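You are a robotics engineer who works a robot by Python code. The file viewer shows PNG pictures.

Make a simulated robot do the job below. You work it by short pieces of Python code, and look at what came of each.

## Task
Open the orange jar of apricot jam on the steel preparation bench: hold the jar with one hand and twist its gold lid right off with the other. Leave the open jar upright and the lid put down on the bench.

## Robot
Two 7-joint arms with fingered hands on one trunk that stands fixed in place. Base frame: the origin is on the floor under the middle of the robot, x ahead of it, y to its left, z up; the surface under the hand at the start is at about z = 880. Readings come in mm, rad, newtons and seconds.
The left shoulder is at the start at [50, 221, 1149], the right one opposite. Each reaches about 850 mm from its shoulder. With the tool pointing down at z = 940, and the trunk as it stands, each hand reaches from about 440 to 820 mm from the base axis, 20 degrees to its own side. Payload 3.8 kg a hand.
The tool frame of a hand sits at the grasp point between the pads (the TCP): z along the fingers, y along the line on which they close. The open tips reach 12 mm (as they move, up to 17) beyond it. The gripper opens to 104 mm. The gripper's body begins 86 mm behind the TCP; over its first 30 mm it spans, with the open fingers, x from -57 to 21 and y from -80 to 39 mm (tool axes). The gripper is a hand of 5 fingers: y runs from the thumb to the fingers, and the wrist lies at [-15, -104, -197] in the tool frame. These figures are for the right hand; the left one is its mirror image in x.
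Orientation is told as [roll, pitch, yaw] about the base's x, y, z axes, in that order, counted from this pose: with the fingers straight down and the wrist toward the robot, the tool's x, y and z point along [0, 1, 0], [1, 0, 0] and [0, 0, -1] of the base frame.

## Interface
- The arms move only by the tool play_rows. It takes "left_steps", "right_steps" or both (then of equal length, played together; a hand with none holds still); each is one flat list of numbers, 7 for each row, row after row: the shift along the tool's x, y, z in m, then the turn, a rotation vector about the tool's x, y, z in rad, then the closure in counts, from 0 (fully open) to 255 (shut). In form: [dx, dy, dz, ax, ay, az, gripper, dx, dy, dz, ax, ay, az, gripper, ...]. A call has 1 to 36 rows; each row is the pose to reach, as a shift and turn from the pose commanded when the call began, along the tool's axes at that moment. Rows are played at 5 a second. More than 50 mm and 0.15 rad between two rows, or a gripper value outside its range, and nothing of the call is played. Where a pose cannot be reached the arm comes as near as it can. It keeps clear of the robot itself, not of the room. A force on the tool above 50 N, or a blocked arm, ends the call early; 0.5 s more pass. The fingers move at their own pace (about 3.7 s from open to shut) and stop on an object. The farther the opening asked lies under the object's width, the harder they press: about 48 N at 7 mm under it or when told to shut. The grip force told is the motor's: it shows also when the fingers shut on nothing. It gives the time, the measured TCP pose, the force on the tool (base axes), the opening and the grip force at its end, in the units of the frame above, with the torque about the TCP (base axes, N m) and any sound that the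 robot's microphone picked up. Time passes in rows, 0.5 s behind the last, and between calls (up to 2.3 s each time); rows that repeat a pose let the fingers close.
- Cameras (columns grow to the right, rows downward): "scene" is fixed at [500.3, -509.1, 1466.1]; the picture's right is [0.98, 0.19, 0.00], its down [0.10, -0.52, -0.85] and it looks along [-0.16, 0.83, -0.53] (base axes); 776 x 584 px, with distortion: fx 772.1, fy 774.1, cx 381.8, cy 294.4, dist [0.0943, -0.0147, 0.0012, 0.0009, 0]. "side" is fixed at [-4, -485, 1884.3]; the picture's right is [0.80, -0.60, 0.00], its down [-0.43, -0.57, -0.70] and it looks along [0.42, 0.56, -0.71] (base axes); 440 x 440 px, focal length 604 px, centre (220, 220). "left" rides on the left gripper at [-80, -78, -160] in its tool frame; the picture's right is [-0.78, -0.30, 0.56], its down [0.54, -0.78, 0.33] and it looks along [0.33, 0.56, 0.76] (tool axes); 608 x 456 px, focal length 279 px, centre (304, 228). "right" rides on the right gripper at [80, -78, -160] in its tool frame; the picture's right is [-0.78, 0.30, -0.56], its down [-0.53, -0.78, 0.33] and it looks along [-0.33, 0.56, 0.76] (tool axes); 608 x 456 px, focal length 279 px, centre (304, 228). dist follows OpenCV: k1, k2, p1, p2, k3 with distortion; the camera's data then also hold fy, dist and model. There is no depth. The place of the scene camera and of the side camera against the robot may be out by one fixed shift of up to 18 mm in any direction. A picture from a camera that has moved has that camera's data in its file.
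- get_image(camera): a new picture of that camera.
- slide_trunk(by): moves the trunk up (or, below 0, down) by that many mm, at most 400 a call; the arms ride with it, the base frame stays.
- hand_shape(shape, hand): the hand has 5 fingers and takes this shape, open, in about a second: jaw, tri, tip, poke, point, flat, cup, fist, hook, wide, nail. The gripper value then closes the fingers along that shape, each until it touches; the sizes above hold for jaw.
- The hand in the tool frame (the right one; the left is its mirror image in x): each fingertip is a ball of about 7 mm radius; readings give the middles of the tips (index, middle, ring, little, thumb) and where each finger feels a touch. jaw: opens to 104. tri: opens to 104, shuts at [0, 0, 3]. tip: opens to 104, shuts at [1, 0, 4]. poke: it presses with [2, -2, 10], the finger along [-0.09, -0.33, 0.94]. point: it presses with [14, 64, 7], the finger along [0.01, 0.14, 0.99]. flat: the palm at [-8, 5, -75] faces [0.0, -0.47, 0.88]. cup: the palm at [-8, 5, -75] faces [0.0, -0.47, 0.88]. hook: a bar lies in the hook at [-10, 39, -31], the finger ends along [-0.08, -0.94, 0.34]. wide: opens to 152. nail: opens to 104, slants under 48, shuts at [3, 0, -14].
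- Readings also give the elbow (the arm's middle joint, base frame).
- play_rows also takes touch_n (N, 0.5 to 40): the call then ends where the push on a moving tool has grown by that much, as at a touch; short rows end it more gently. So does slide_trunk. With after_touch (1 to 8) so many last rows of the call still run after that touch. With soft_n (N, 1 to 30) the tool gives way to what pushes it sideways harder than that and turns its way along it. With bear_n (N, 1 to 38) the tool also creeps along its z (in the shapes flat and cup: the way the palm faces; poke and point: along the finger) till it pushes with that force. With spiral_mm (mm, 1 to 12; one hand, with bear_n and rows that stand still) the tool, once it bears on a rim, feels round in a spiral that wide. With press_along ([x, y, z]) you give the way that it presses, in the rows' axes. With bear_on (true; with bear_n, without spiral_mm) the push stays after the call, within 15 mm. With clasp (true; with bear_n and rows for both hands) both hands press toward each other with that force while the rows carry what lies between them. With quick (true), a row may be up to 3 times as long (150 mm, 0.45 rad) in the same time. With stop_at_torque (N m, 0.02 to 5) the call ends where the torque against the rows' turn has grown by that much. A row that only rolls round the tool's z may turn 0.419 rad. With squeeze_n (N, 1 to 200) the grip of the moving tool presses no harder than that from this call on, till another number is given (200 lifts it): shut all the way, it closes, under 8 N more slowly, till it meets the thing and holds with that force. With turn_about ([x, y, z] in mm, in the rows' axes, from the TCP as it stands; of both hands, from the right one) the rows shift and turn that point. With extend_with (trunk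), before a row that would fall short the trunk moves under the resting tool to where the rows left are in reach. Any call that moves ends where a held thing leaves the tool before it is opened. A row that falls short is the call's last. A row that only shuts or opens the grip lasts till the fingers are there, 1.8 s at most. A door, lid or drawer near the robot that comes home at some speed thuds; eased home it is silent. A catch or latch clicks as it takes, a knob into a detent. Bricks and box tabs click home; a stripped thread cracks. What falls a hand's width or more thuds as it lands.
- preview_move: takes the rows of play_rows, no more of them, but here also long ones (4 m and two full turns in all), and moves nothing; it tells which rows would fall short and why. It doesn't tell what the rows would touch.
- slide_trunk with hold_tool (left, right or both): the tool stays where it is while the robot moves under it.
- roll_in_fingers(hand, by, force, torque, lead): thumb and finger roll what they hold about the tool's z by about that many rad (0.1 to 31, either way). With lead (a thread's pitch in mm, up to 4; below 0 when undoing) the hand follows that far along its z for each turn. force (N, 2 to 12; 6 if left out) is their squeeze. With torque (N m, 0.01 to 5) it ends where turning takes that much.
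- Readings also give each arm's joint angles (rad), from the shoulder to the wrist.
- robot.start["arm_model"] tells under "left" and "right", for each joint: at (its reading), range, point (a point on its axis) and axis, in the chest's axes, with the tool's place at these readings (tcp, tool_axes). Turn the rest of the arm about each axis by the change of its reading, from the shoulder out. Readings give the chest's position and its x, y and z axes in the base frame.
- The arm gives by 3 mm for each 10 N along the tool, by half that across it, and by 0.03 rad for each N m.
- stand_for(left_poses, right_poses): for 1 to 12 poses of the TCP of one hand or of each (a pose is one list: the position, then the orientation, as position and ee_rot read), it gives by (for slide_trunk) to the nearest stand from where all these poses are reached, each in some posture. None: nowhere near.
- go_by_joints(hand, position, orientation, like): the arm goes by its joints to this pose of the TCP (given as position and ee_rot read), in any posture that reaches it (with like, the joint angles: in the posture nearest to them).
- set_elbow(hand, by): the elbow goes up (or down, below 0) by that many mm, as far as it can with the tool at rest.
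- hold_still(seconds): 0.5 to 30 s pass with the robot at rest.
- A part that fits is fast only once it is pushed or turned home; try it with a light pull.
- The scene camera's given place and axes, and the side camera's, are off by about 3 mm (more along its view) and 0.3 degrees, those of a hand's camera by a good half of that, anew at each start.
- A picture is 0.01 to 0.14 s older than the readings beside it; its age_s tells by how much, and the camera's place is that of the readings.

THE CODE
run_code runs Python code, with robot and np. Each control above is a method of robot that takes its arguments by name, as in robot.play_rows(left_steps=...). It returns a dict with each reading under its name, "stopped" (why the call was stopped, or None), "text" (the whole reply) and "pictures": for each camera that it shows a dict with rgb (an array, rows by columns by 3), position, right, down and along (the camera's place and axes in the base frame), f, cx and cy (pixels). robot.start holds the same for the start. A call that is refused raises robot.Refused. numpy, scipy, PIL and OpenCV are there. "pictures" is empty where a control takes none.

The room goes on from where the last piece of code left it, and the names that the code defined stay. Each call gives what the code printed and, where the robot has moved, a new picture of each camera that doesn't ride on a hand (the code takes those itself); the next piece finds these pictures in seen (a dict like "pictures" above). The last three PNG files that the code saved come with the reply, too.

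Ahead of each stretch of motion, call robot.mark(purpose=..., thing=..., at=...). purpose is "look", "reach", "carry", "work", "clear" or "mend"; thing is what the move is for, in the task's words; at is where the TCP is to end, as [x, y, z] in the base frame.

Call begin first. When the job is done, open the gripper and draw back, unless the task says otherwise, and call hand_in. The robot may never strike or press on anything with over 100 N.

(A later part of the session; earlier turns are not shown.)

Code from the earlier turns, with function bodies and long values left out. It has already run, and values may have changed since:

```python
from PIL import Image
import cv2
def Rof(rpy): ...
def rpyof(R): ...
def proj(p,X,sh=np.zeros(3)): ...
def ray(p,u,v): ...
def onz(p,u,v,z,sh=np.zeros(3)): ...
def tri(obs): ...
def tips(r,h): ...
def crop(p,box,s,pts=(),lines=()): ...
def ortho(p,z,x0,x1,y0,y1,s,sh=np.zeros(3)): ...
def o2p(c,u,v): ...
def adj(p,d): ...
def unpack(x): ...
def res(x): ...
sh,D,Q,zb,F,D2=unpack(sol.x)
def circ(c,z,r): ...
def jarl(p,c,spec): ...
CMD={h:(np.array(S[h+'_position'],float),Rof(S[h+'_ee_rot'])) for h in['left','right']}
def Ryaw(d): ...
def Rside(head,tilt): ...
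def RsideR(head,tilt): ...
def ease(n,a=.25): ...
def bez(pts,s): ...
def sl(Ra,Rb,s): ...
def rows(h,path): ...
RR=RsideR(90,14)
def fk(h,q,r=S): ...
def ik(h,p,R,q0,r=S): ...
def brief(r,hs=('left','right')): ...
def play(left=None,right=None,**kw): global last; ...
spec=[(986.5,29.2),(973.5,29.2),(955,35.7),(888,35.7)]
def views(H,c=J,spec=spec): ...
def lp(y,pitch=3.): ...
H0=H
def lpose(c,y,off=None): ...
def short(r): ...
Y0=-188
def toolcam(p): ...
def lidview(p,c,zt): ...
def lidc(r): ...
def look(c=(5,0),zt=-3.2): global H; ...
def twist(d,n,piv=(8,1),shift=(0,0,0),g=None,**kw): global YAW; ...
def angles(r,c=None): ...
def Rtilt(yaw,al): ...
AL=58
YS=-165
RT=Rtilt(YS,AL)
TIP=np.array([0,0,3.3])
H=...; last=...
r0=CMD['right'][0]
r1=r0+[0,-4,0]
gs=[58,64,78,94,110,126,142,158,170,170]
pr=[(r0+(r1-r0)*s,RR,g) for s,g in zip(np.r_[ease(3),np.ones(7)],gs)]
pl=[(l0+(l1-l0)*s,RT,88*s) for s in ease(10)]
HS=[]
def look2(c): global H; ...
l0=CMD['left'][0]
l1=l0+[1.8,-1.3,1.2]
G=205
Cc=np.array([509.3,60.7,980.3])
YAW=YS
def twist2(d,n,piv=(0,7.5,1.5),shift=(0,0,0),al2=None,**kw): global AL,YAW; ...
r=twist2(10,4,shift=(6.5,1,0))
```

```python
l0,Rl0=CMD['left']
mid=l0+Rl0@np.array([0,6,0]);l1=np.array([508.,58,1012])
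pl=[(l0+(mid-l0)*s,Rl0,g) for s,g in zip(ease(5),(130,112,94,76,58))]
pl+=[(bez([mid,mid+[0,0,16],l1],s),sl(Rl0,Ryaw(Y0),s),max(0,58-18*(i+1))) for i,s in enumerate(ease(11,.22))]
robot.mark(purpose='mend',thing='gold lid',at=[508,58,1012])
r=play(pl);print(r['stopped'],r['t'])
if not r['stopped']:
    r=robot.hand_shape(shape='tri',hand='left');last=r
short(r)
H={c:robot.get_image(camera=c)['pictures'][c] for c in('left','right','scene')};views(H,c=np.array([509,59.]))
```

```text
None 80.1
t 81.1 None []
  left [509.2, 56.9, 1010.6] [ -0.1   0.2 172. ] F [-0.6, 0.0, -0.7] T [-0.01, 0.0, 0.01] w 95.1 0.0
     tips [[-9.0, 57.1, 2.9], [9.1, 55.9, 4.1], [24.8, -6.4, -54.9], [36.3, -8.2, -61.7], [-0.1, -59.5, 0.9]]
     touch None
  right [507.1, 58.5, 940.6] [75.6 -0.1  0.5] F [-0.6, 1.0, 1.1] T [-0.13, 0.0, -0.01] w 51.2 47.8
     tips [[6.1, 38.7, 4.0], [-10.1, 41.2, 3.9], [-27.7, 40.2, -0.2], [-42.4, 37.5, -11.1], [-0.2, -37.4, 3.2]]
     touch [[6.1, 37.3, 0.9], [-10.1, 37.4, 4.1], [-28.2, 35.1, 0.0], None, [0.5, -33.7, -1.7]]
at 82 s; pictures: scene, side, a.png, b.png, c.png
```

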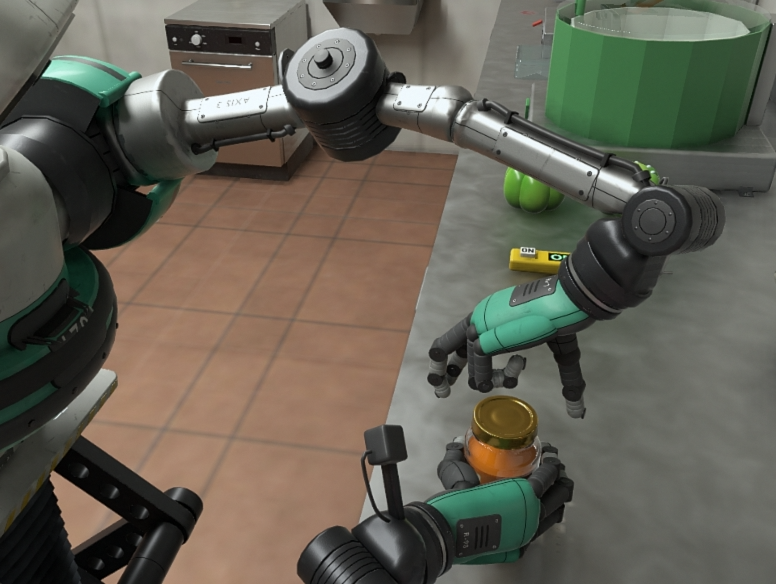

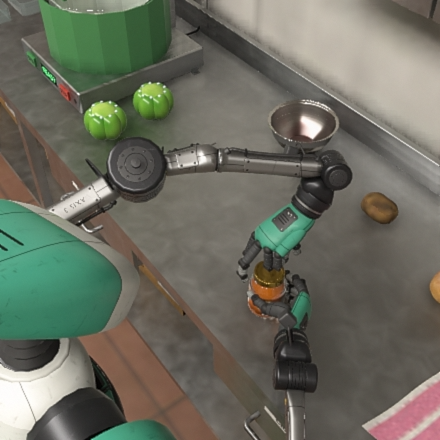

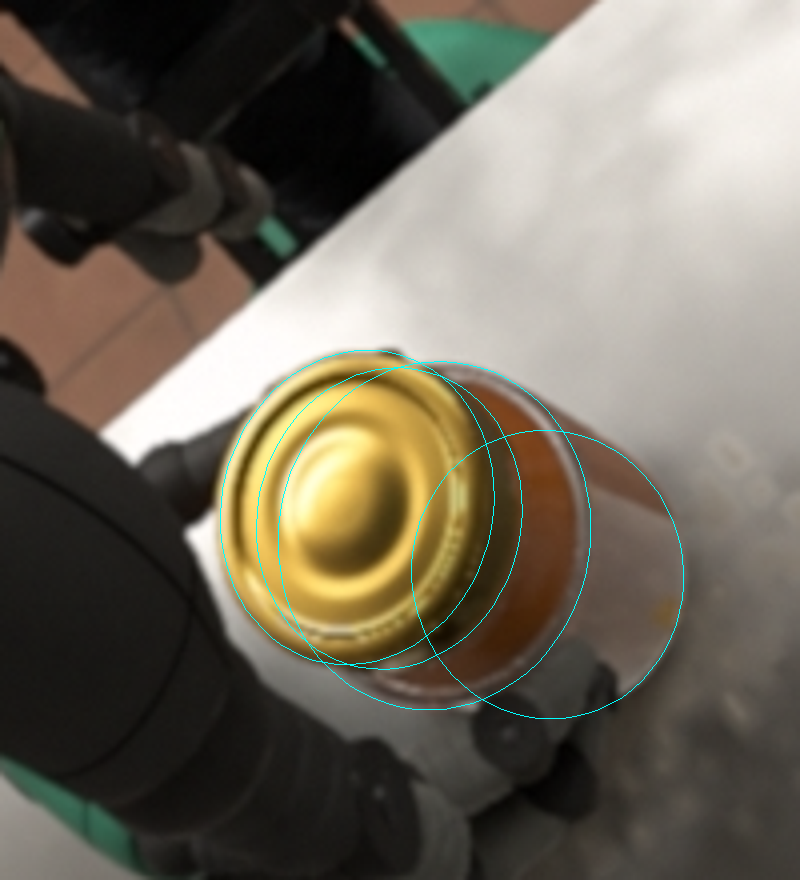

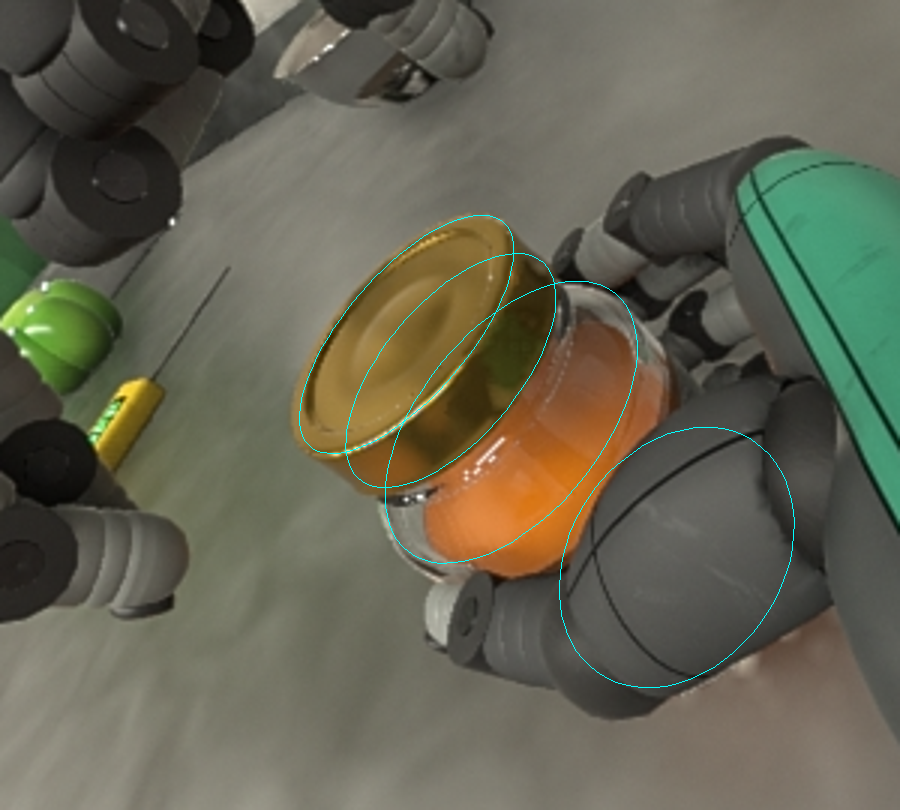

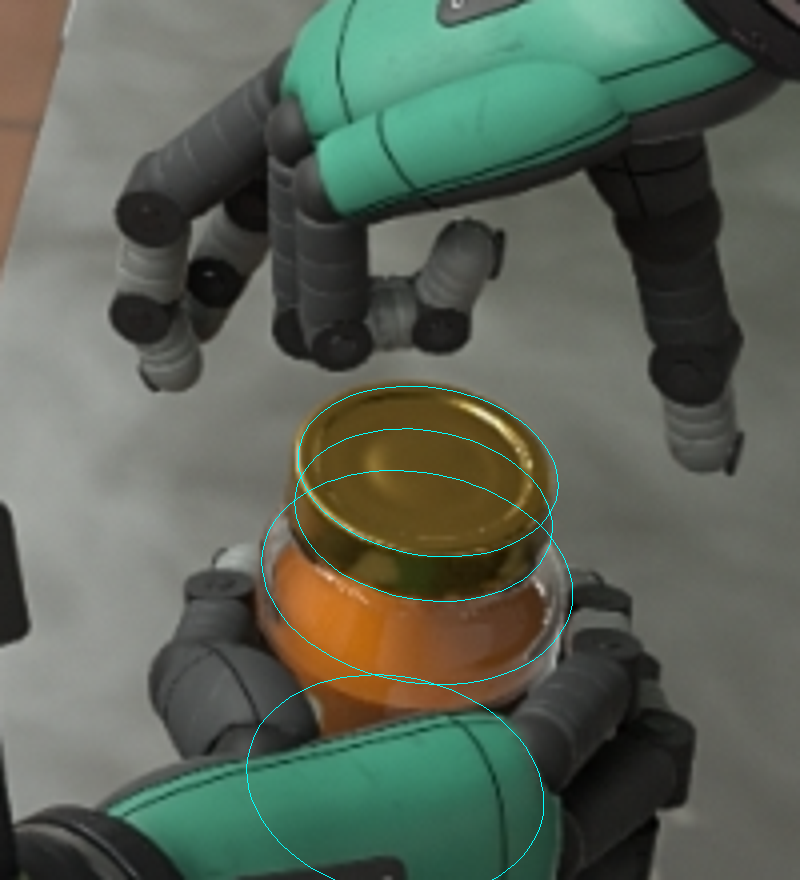

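```python
l0,Rl=CMD['left'];l1=np.array([507.5,58.2,985.0])
robot.mark(purpose='reach',thing='gold lid',at=[508,58,985])
r=play([(l0+(l1-l0)*s,Rl,96*s) for s in ease(7)]);short(r);YAW=Y0;look((0,.5))
```

```text
t 83.8 None []
  left [509.7, 57.6, 982.4] [ -0.1   0.3 172. ] F [2.7, -0.8, 0.5] T [-0.03, -0.01, -0.04] w 58.4 0.1
     tips [[-7.8, 37.2, 4.4], [9.2, 35.7, 2.1], [25.3, -7.1, -57.0], [36.0, -7.7, -63.3], [-0.9, -33.1, 3.3]]
     touch [[-7.0, 30.7, 5.2], [7.6, 31.3, 3.7], None, None, [-1.2, -28.4, 2.8]]
  right [506.3, 58.7, 940.8] [75.6 -0.1  0.5] F [-3.5, -0.1, 0.5] T [-0.15, -0.05, 0.04] w 50.9 48.1
     tips [[6.5, 38.9, 4.1], [-10.5, 41.1, 3.3], [-26.8, 39.8, 0.7], [-42.2, 37.1, -10.8], [-0.7, -36.6, 2.6]]
     touch [[7.6, 36.3, -0.5], [-10.4, 37.0, 3.9], [-26.1, 34.6, -0.1], [-41.4, 32.6, -8.6], [-0.3, -34.3, -1.2]]
at 84 s; pictures: scene, side, b.png, c.png, a.png
```

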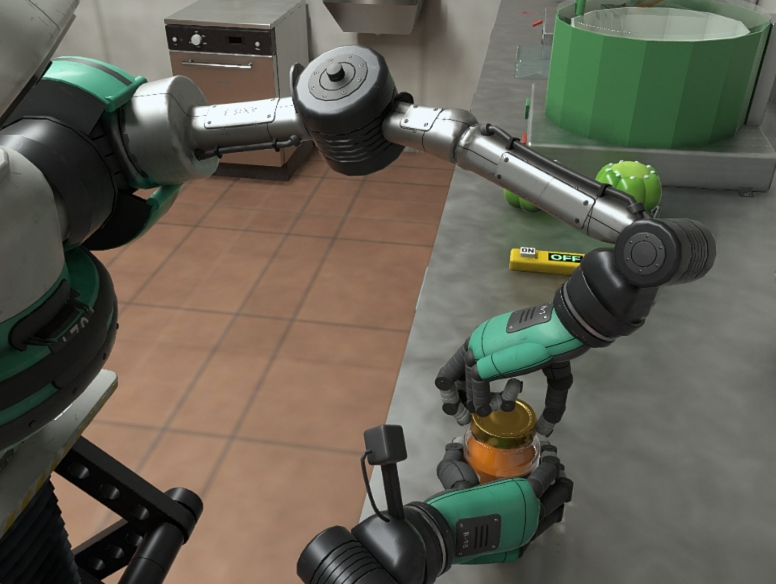

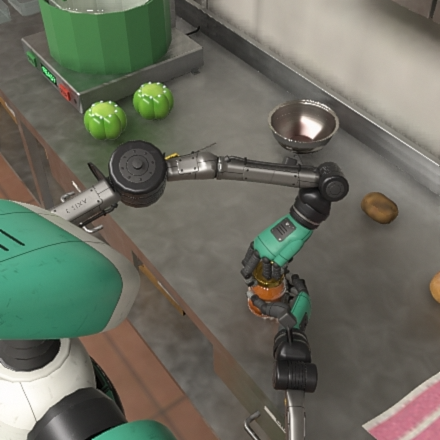

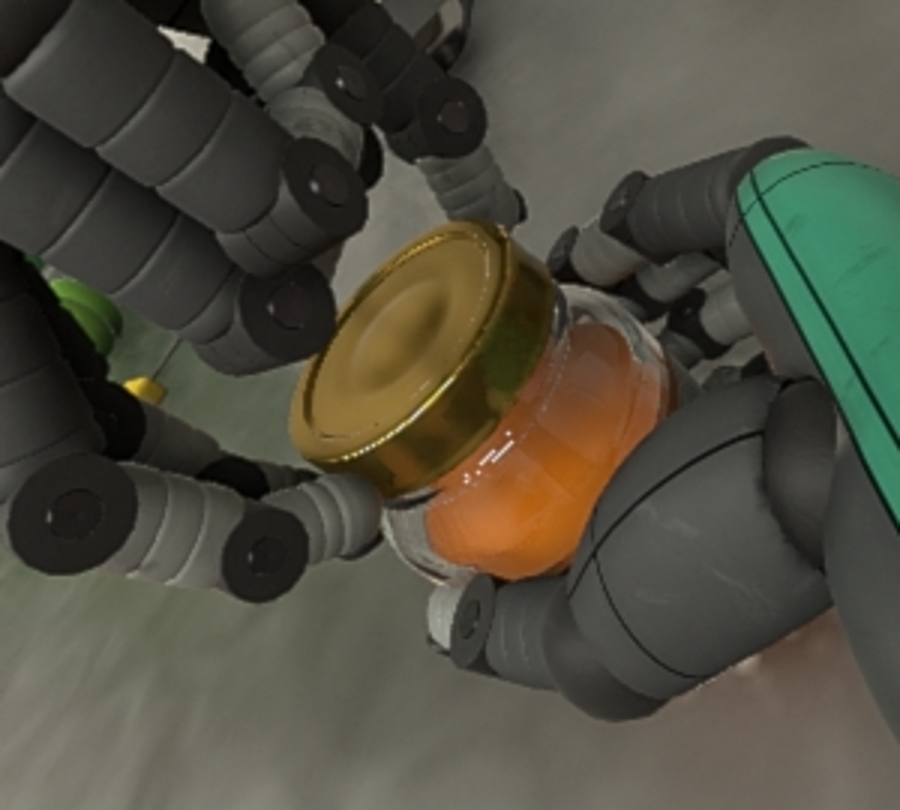

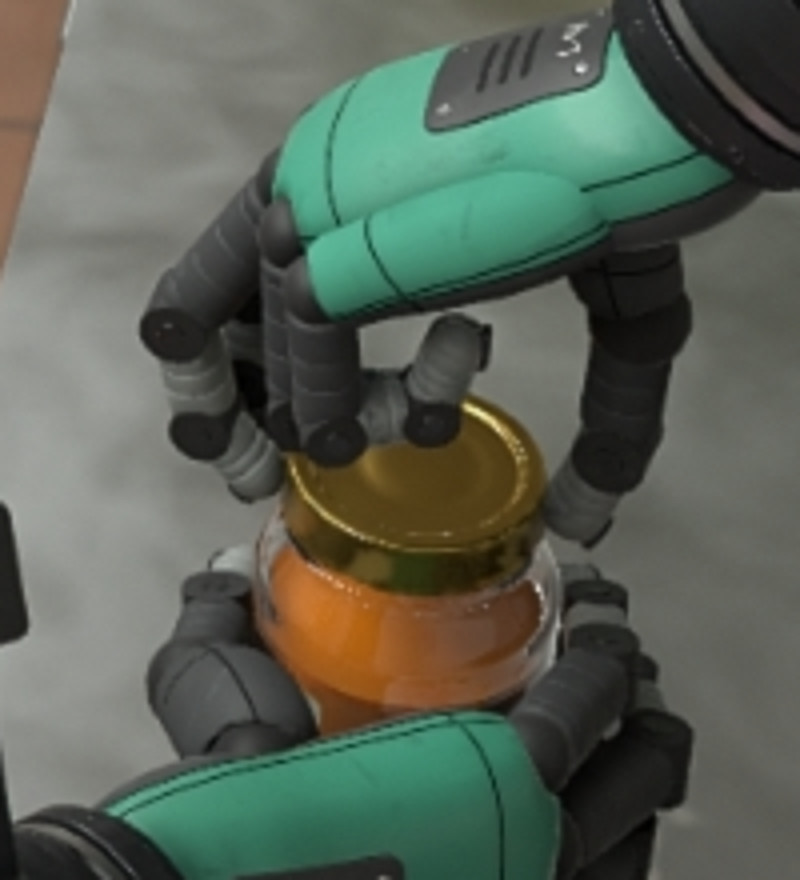

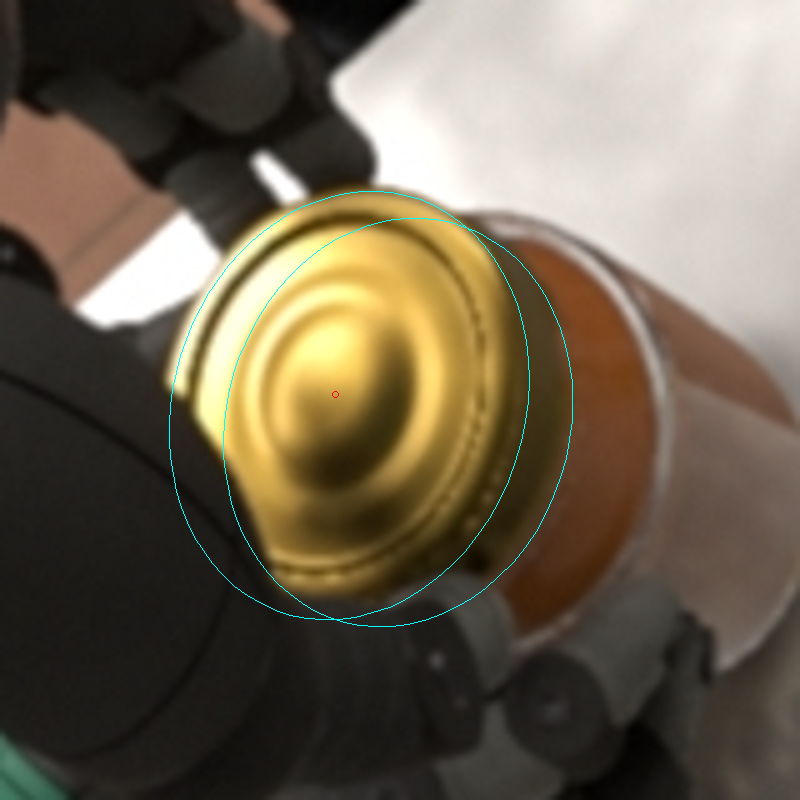

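```python
l0,Rl=CMD['left'];G=205
l1=l0+Rl@np.array([1.5,0,-1.0])
r=play([(l1,Rl,G)]*4+[(l1-[0,0,d],Rl,G) for d in(2.2,4.5)]);short(r);angles(r)
robot.mark(purpose='work',thing='gold lid',at=[508,60,984])
r=twist(13,4,piv=(0,15),shift=(0,0,-1));angles(r);look((4,.5))
```

```text
t 85.5 None []
  left [508.1, 55.5, 984.3] [ -0.1   0.3 171.9] F [-2.9, 1.5, 8.1] T [-0.01, -0.05, 0.07] w 39.1 48.8
     tips [[-9.5, 31.4, 4.2], [7.3, 32.4, 4.2], [24.8, -5.7, -63.8], [35.6, -8.4, -69.3], [0.3, -36.5, 4.1]]
     touch [[-8.4, 27.7, 3.8], [6.5, 29.4, 3.8], None, None, [0.3, -32.3, 2.6]]
  right [506.8, 56.6, 941.0] [75.6 -0.2  0.5] F [3.5, -0.5, 0.6] T [-0.15, -0.07, 0.02] w 50.9 48.0
     tips [[6.2, 39.0, 4.4], [-10.5, 41.1, 3.3], [-27.6, 40.1, 0.0], [-41.6, 37.7, -12.3], [0.5, -35.7, 3.6]]
     touch [[6.5, 36.7, 1.1], [-10.9, 37.2, 5.0], [-28.2, 34.2, -0.1], [-41.2, 32.2, -7.8], [-0.3, -33.1, 0.1]]
  T -72 f -0.7 friction angles thumb 0.3 fingers -3.2
t 86.8 None []
  left [506.8, 59.6, 983.1] [   0.2    0.1 -175.4] F [-3.3, -1.8, 6.5] T [-0.04, -0.02, -0.19] w 36.8 47.9
     tips [[-13.2, 27.5, 4.2], [2.6, 32.6, 4.2], [24.6, -3.8, -66.0], [36.7, -5.2, -70.6], [8.1, -35.2, 3.2]]
     touch [[-12.0, 24.3, 4.1], [3.1, 28.5, 3.6], None, None, [6.9, -31.6, 2.0]]
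  right [506.6, 57.0, 940.8] [75.5 -0.3  0.5] F [3.2, 1.6, -0.3] T [-0.16, -0.08, 0.14] w 51.3 48.3
     tips [[5.1, 40.5, 4.0], [-10.5, 41.1, 3.3], [-27.6, 40.1, 0.0], [-41.6, 37.7, -12.3], [0.5, -35.7, 3.6]]
     touch [[5.8, 37.9, 1.2], [-10.5, 37.1, 4.6], [-28.1, 35.1, 0.1], [-40.6, 31.4, -8.6], [-0.1, -33.4, 0.2]]
  yaw -175 centre [ 4.141 -1.514] F tool [ 1.506  3.444 -6.5  ] cmd [507.38  60.11 980.5 ]
  T 173 f 13.6 friction angles thumb 9.1 fingers -2.5
at 87 s; pictures: scene, side, b.png, c.png, a.png
```

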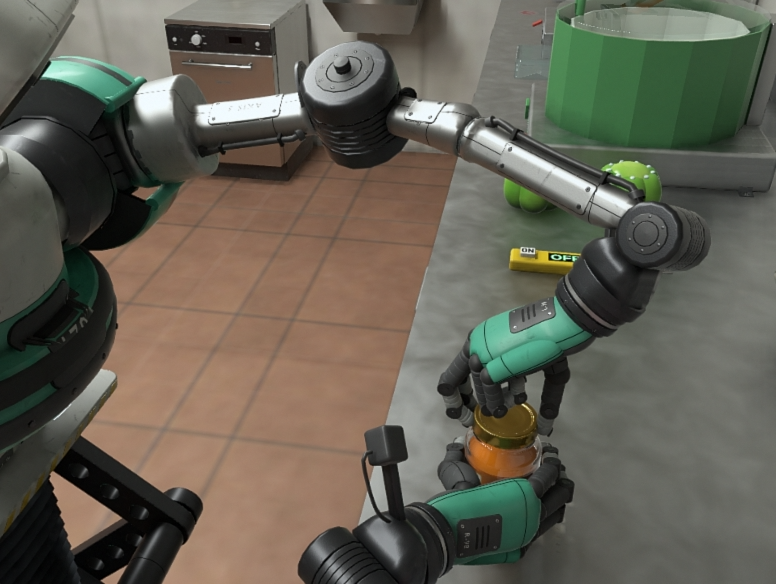

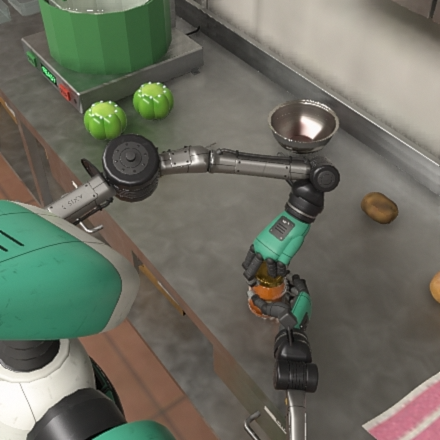

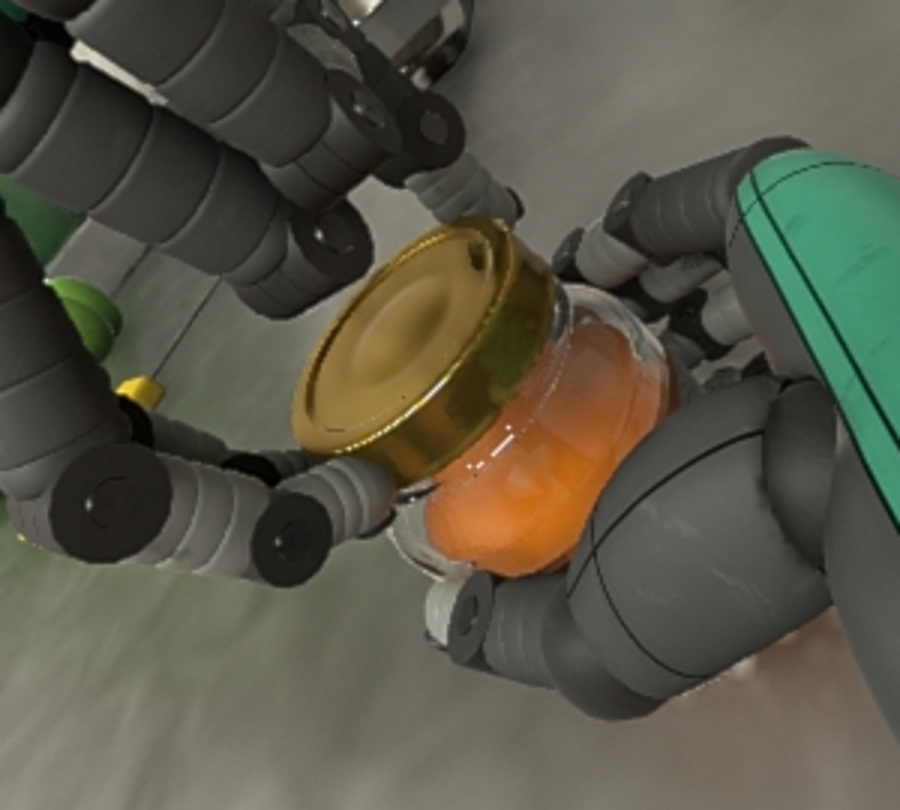

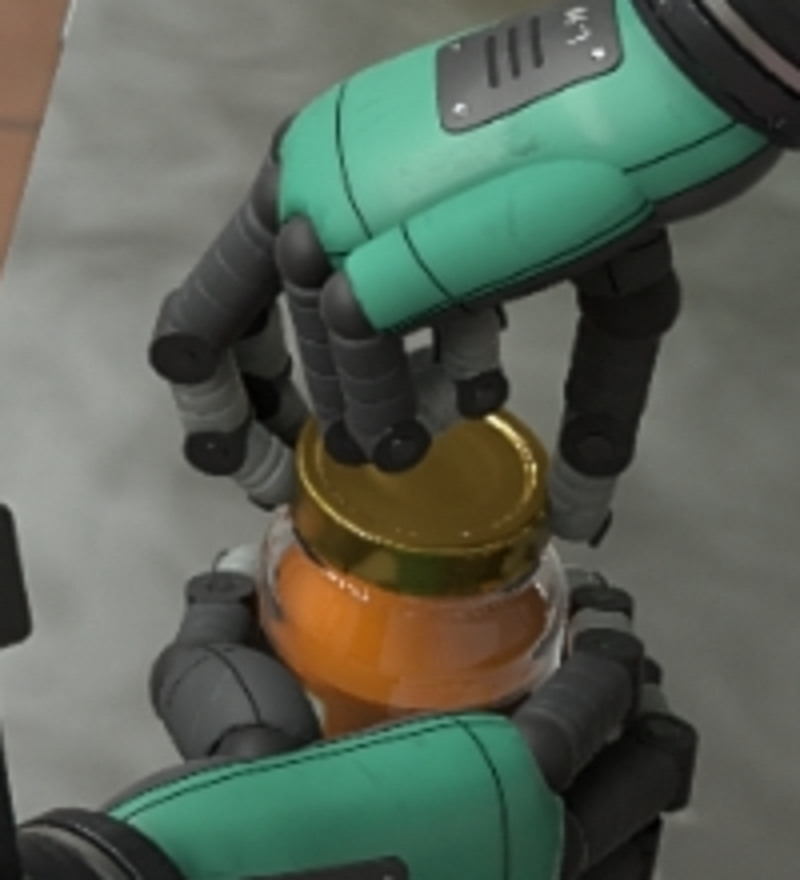

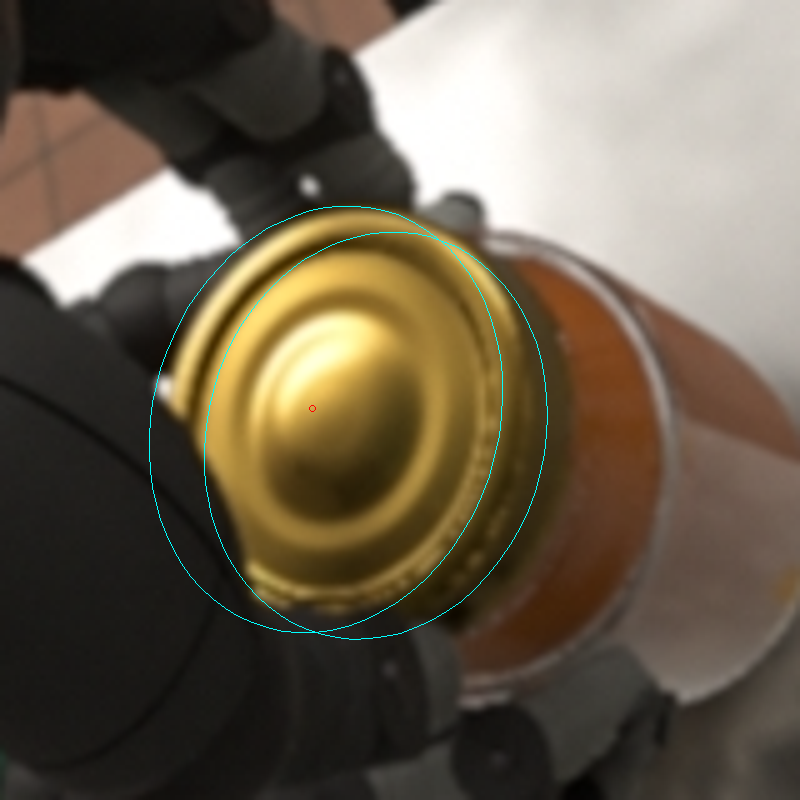

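```python
g_=robot.get_image(camera='left');print(g_['text'],[k for k in g_])
r=twist(10,3,piv=(1,4));angles(r);look((2,-1.5))
```

```text
taken ['stopped', 'text', 'taken', 'pictures']
t 87.8 None []
  left [506.1, 57.2, 984.1] [   0.3    0.1 -166.6] F [-2.9, -6.7, 8.3] T [-0.02, -0.11, -0.74] w 36.7 48.4
     tips [[-10.8, 29.5, 3.8], [10.4, 28.3, 2.9], [24.6, -3.8, -66.0], [36.7, -5.2, -70.6], [6.2, -34.6, 3.3]]
     touch [[-9.9, 27.7, 3.7], [10.4, 25.5, 3.1], None, None, [4.7, -32.2, 2.8]]
  right [505.6, 60.9, 941.4] [75.7 -0.1  1.5] F [3.4, 5.0, -0.9] T [-0.13, -0.04, 0.73] w 51.5 47.6
     tips [[5.1, 40.5, 4.0], [-10.5, 41.1, 3.3], [-27.6, 40.1, 0.0], [-41.6, 37.7, -12.3], [0.5, -35.7, 3.6]]
     touch [[6.5, 37.4, 2.0], [-11.0, 37.4, 3.0], [-27.9, 35.5, 0.5], [-40.6, 32.6, -9.1], [-0.5, -32.8, 0.3]]
  yaw -165 centre [-2.652 -2.462] F tool [ 5.721  4.535 -8.3  ] cmd [507.087  60.766 980.5  ]
  T 738 f 20.9 friction angles thumb 7.9 fingers 21.9
at 88 s; pictures: scene, side, b.png, c.png, a.png
```

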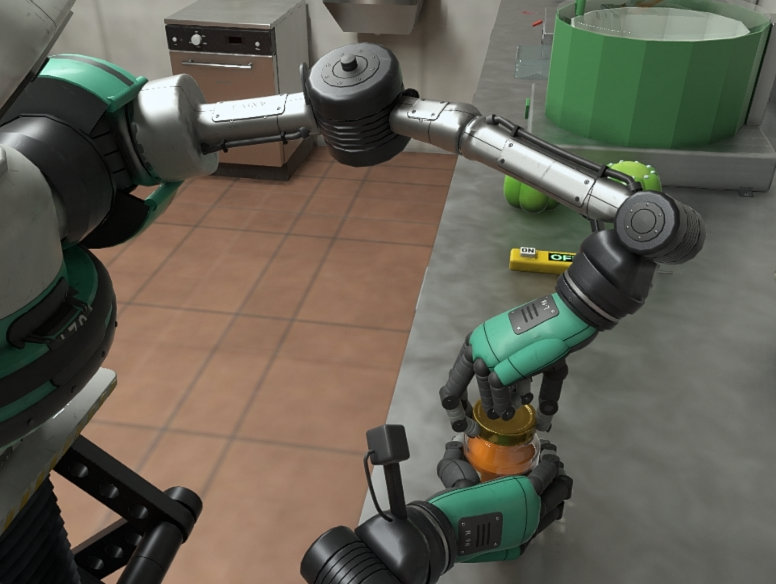

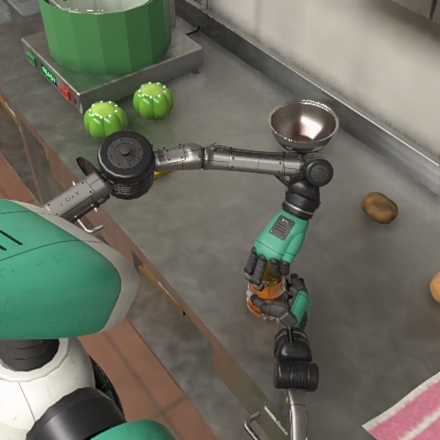

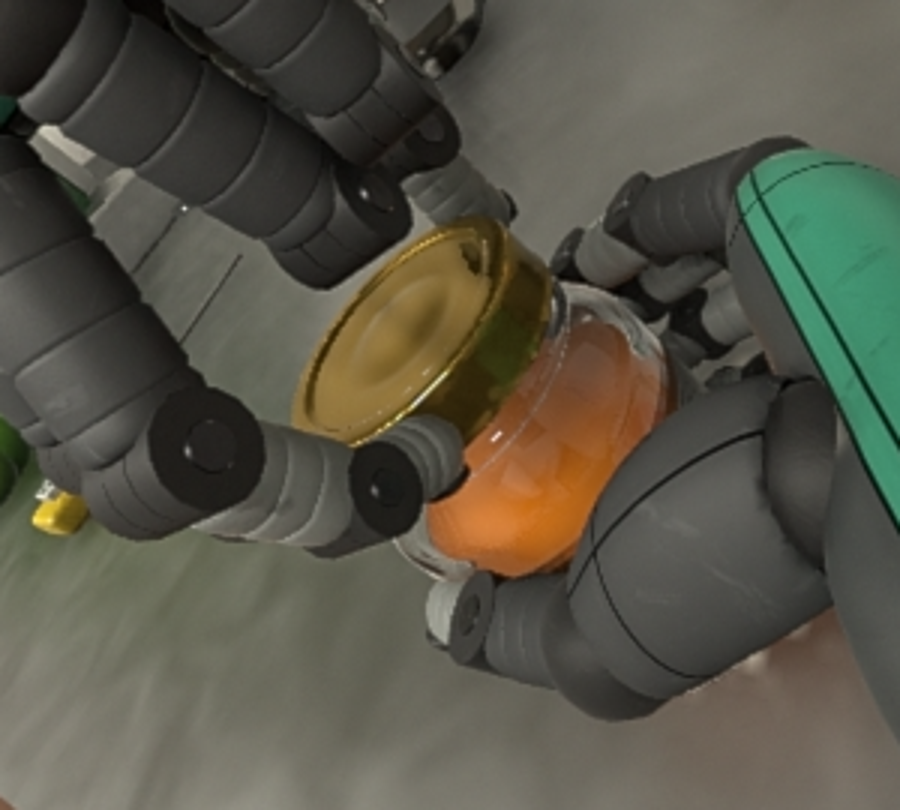

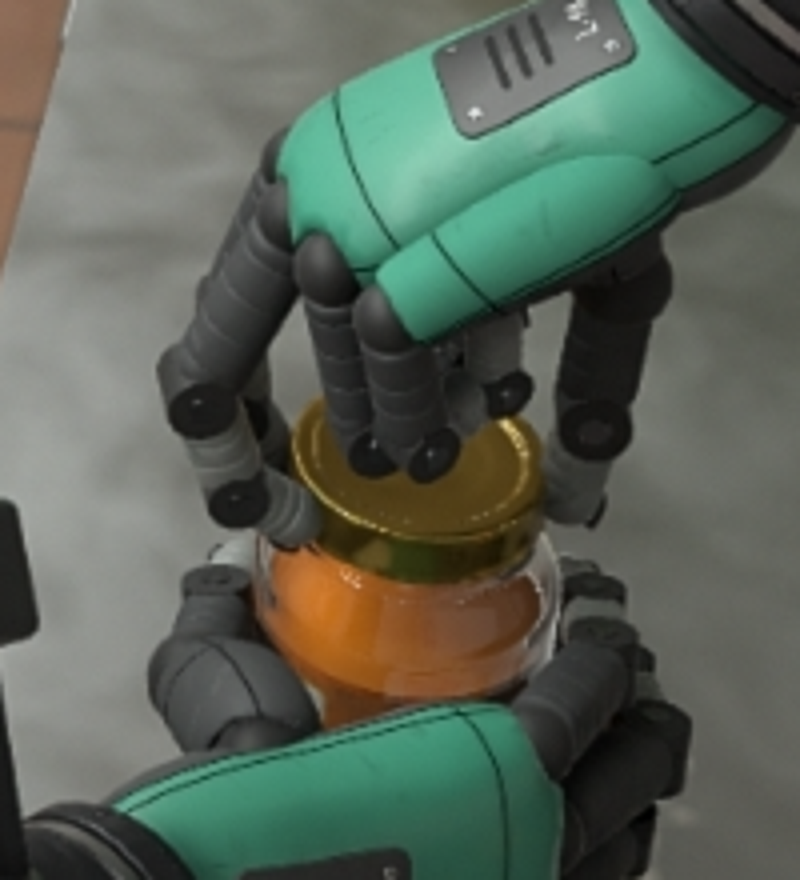

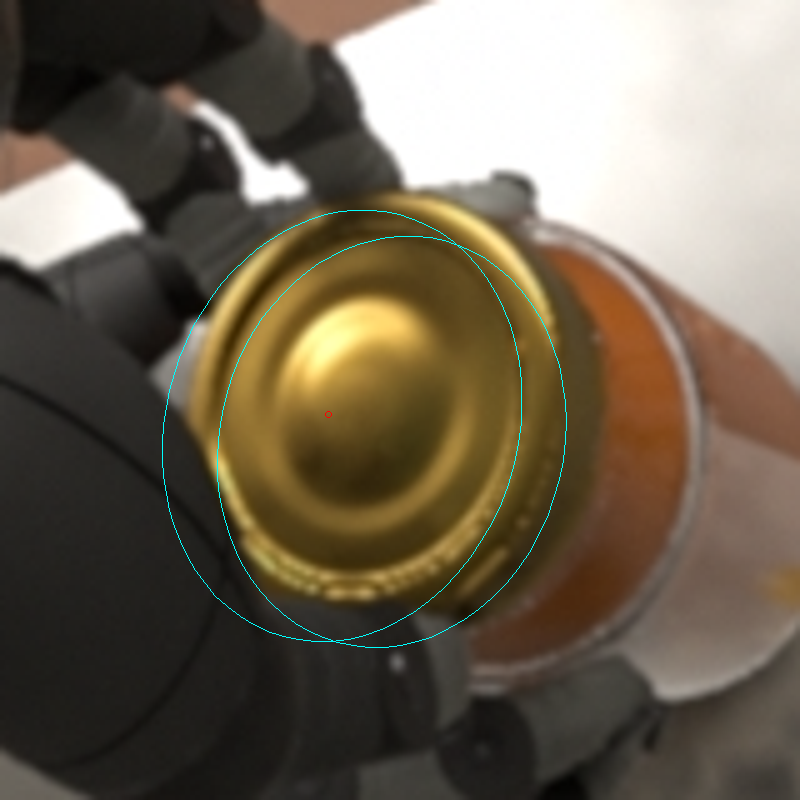

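```python
from scipy.optimize import minimize
def lidfit(p,zt=-3.2,c0=(0,0),show=False):
    q=toolcam(p);rgb=cv2.GaussianBlur(p['rgb'],(3,3),0).astype(np.float32)/255
    hsv=cv2.cvtColor(rgb,cv2.COLOR_RGB2HSV);h,s,v=cv2.split(hsv)
    gold=(h>35)&(h<65)&(s>.36)&(v>.1)
    dark=(v<.27)&(s<.36)
    W=np.where(gold,1.,np.where(dark,0,-1.)).astype(np.float32)
    W=cv2.resize(W[190:380,220:420],None,fx=4,fy=4,interpolation=cv2.INTER_LINEAR)
    def hull(c): return cv2.convexHull(((np.vstack([proj(q,circ(c,zt+.5,29.)),proj(q,circ(c,zt+13,29.3))])+.5-[220,190])*4*16).astype(np.int32))
    def f(c):
        m=np.zeros(W.shape,np.uint8);cv2.fillConvexPoly(m,hull(c),255,cv2.LINE_AA,4);return -(W*m).sum()/255
    s_=minimize(f,c0,method='Nelder-Mead',options={'initial_simplex':np.array(c0)+np.array([[0,0],[4,0],[0,4.]]),'xatol':.05,'fatol':1})
    if show:
        im=cv2.cvtColor(((W+1)*127).astype(np.uint8),cv2.COLOR_GRAY2RGB);cv2.polylines(im,[hull(s_.x)],True,(255,0,0),1,cv2.LINE_AA,4);return s_.x,im
    return s_.x
a,ia=lidfit(H0['left'],show=True);b,ib=lidfit(H['left'],show=True);print(a,b)
Image.fromarray(np.hstack([ia,ib])).save('a.png')
crop(HS[0][1]['left'],(270,200,390,350),8).save('b.png')
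Image.fromarray(np.hstack([H0['left']['rgb'],H['left']['rgb']])).save('c.png')
```

```text
[0.05  1.108] [-2.669 -0.841]
at 88 s; pictures: a.png, b.png, c.png
```

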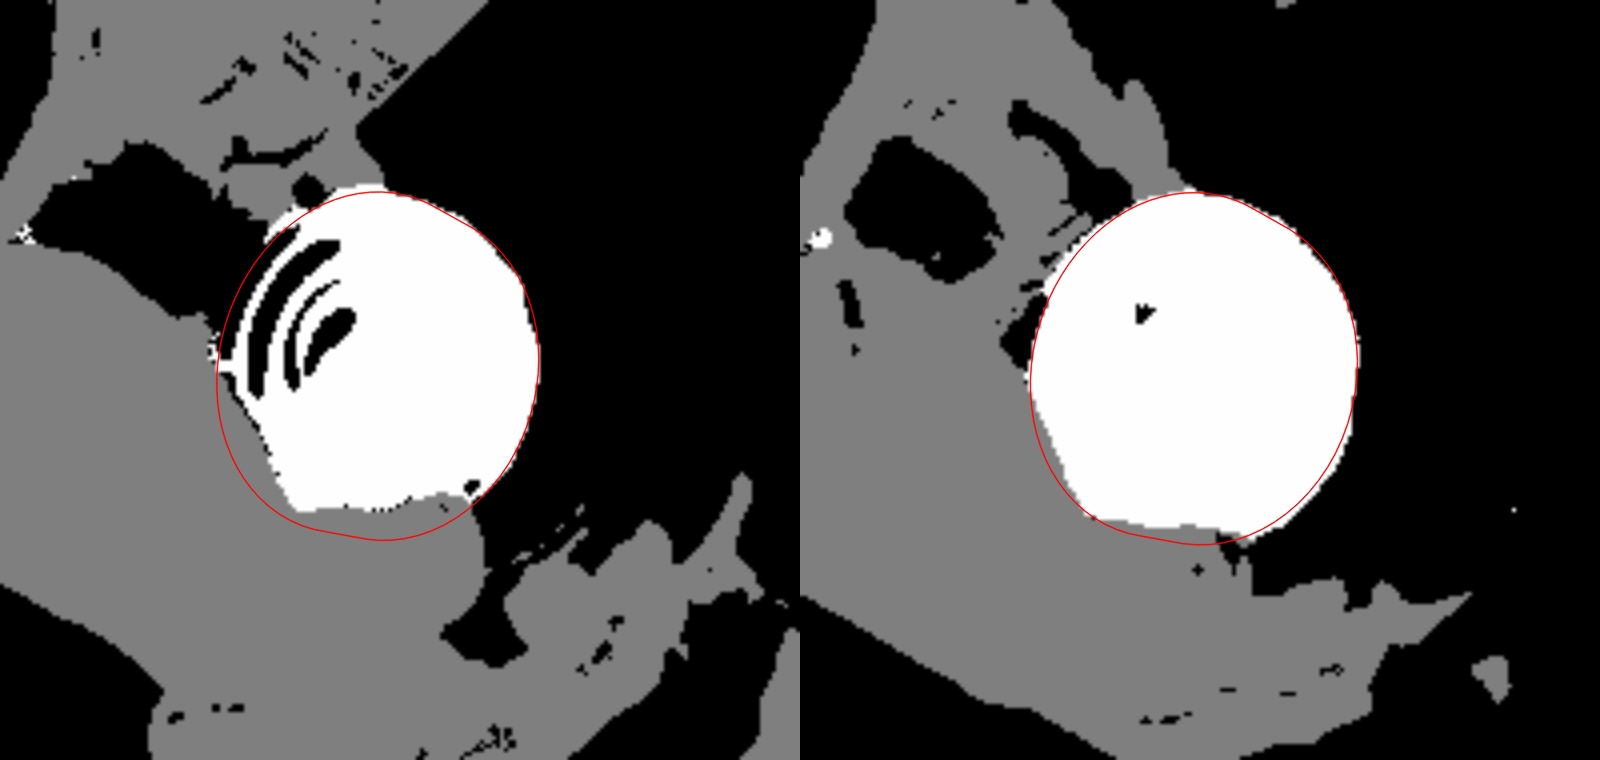

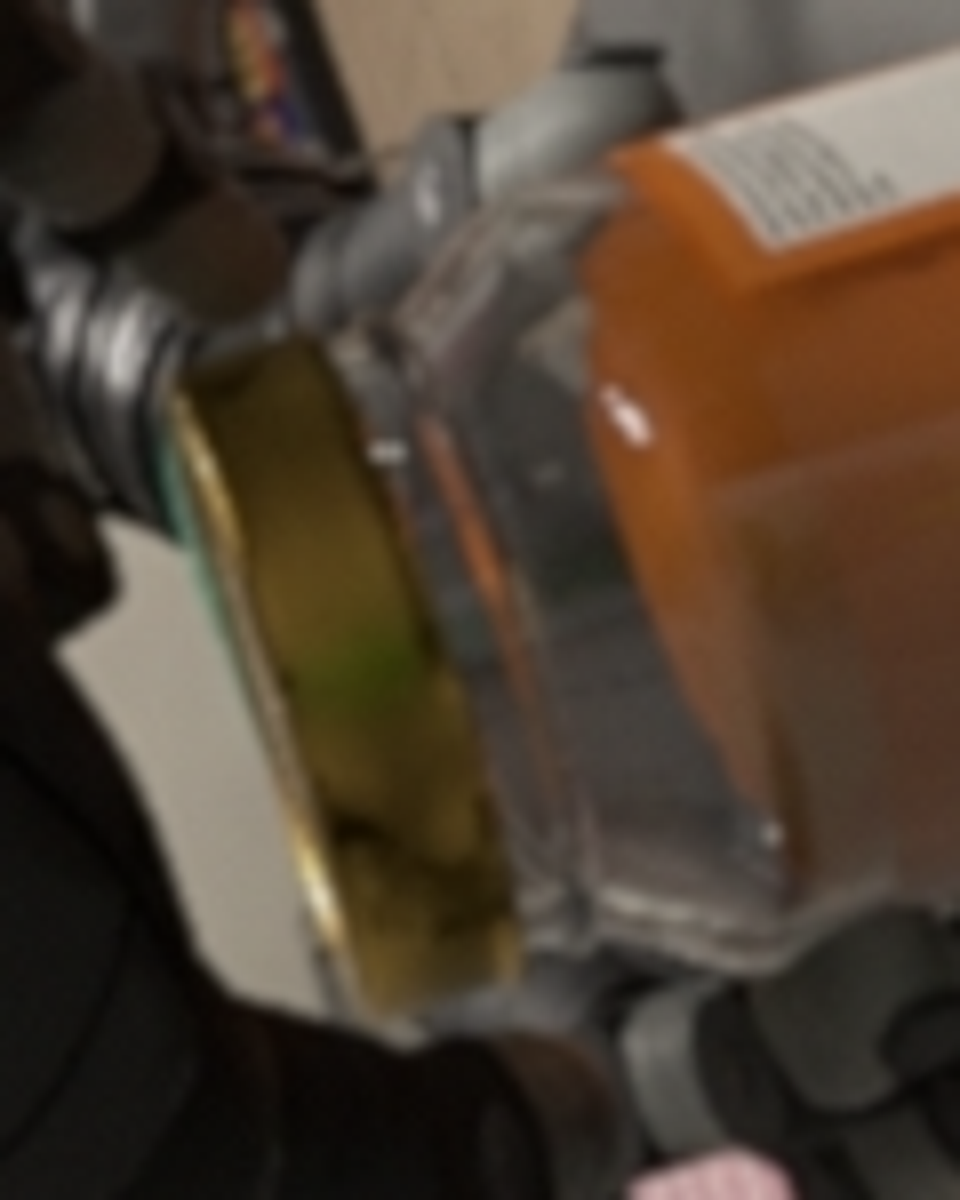

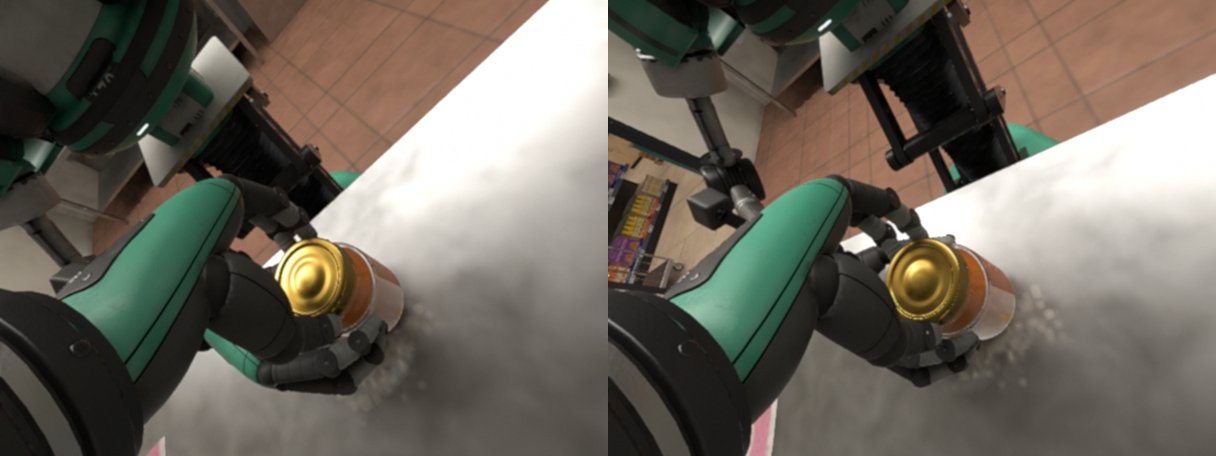

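```python
LOG=[]
def state(r,zt=-3.2):
    p=robot.get_image(camera='left')['pictures']['left'];c=lidfit(p,zt)-[0,.6]
    t=np.array(r['left_fingertips']);y=np.degrees(r['left_ee_rot'][2]);y+=360*round((YAW-y)/360)
    w=[y+np.degrees(np.arctan2(t[i,0]-c[0],t[i,1]-c[1])) for i in(0,1)]+[y+np.degrees(np.arctan2(c[0]-t[4,0],c[1]-t[4,1]))]
    F=Ryaw(y).T@r['left_contact_force'];T=-r['left_wrist_torque'][2]-(c[0]*F[1]-c[1]*F[0])/1000
    d=dict(r=r,p=p,c=c,w=np.array(w),F=F,T=T,y=y,off=((w[0]+w[1])/2-w[2])/2);LOG.append(d)
    print('t%.1f yaw %.1f T %.2f/%.2f F'%(r['t'],y,T,r['right_wrist_torque'][2]),F.round(1),'c',c.round(1),'x',t[[0,1,4],0],'w',np.round(w,0),'off %.1f'%d['off'],'z',r['left_position'][2],'W',r['left_gripper_width'],r['left_grasp_force'],r['right_gripper_width'],r['stopped'] or '',[l for l in r['text'].split('\n') if 'sound' in l.lower()] or '')
    return d
def tw(d,n=1,piv=(0,0),shift=(0,0,0),zt=-3.2,**kw):
    global YAW
    p0,Ra=CMD['left'];pv=np.r_[piv,0];c=p0+Ra@pv;path=[]
    for s in ease(n,.25):
        R=Ryaw(YAW+d*s);path.append((c+Ra@np.array(shift,float)*s-R@pv,R,G))
    r=play(path,**kw)
    if r['stopped']:
        y=np.degrees(r['left_ee_rot'][2]);YAW=y+360*round((YAW+d/2-y)/360)
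    else: YAW+=d
    return state(r,zt)
d0=state(last)
for i in range(4):
    d=tw(3.5,1,piv=(-3,22))
    if d['r']['stopped'] or abs(d['off'])>d0['off']+2.5: break
look(d['c'])
```

```text
t87.8 yaw -166.6 T 0.74/0.73 F [ 5.8  4.4 -8.3] c [-2.7 -1.5] x [-10.8  10.4   6.2] w [-181. -143. -182.] off 9.7 z 984.1 W 36.7 48.4 51.5  
t88.3 yaw -163.3 T 0.73/0.67 F [ 7.9  4.3 -8.1] c [-2.4 -1.5] x [-12.5  10.2   8.1] w [-181. -140. -181.] off 10.0 z 984.0 W 36.1 47.9 51.5  
t88.8 yaw -159.7 T 0.85/0.85 F [ 7.6  4.8 -6.7] c [-2.2 -1.6] x [-13.7  10.2   9.3] w [-180. -137. -179.] off 10.0 z 983.2 W 35.2 47.9 51.5  
t89.3 yaw -156.7 T 0.93/0.86 F [ 8.1  5.4 -6.7] c [-1.1 -1.6] x [-13.4  10.6  13.6] w [-179. -136. -181.] off 11.6 z 982.9 W 35.1 47.7 51.6  
t89.9 yaw -152.9 T 0.80/0.78 F [ 4.5  5.9 -4.7] c [ 2.4 -0.1] x [-13.4  13.2   9.2] w [-182. -133. -164.] off 3.1 z 981.4 W 35.8 47.9 51.3
at 90 s; pictures: scene, side, b.png, c.png, a.png
```

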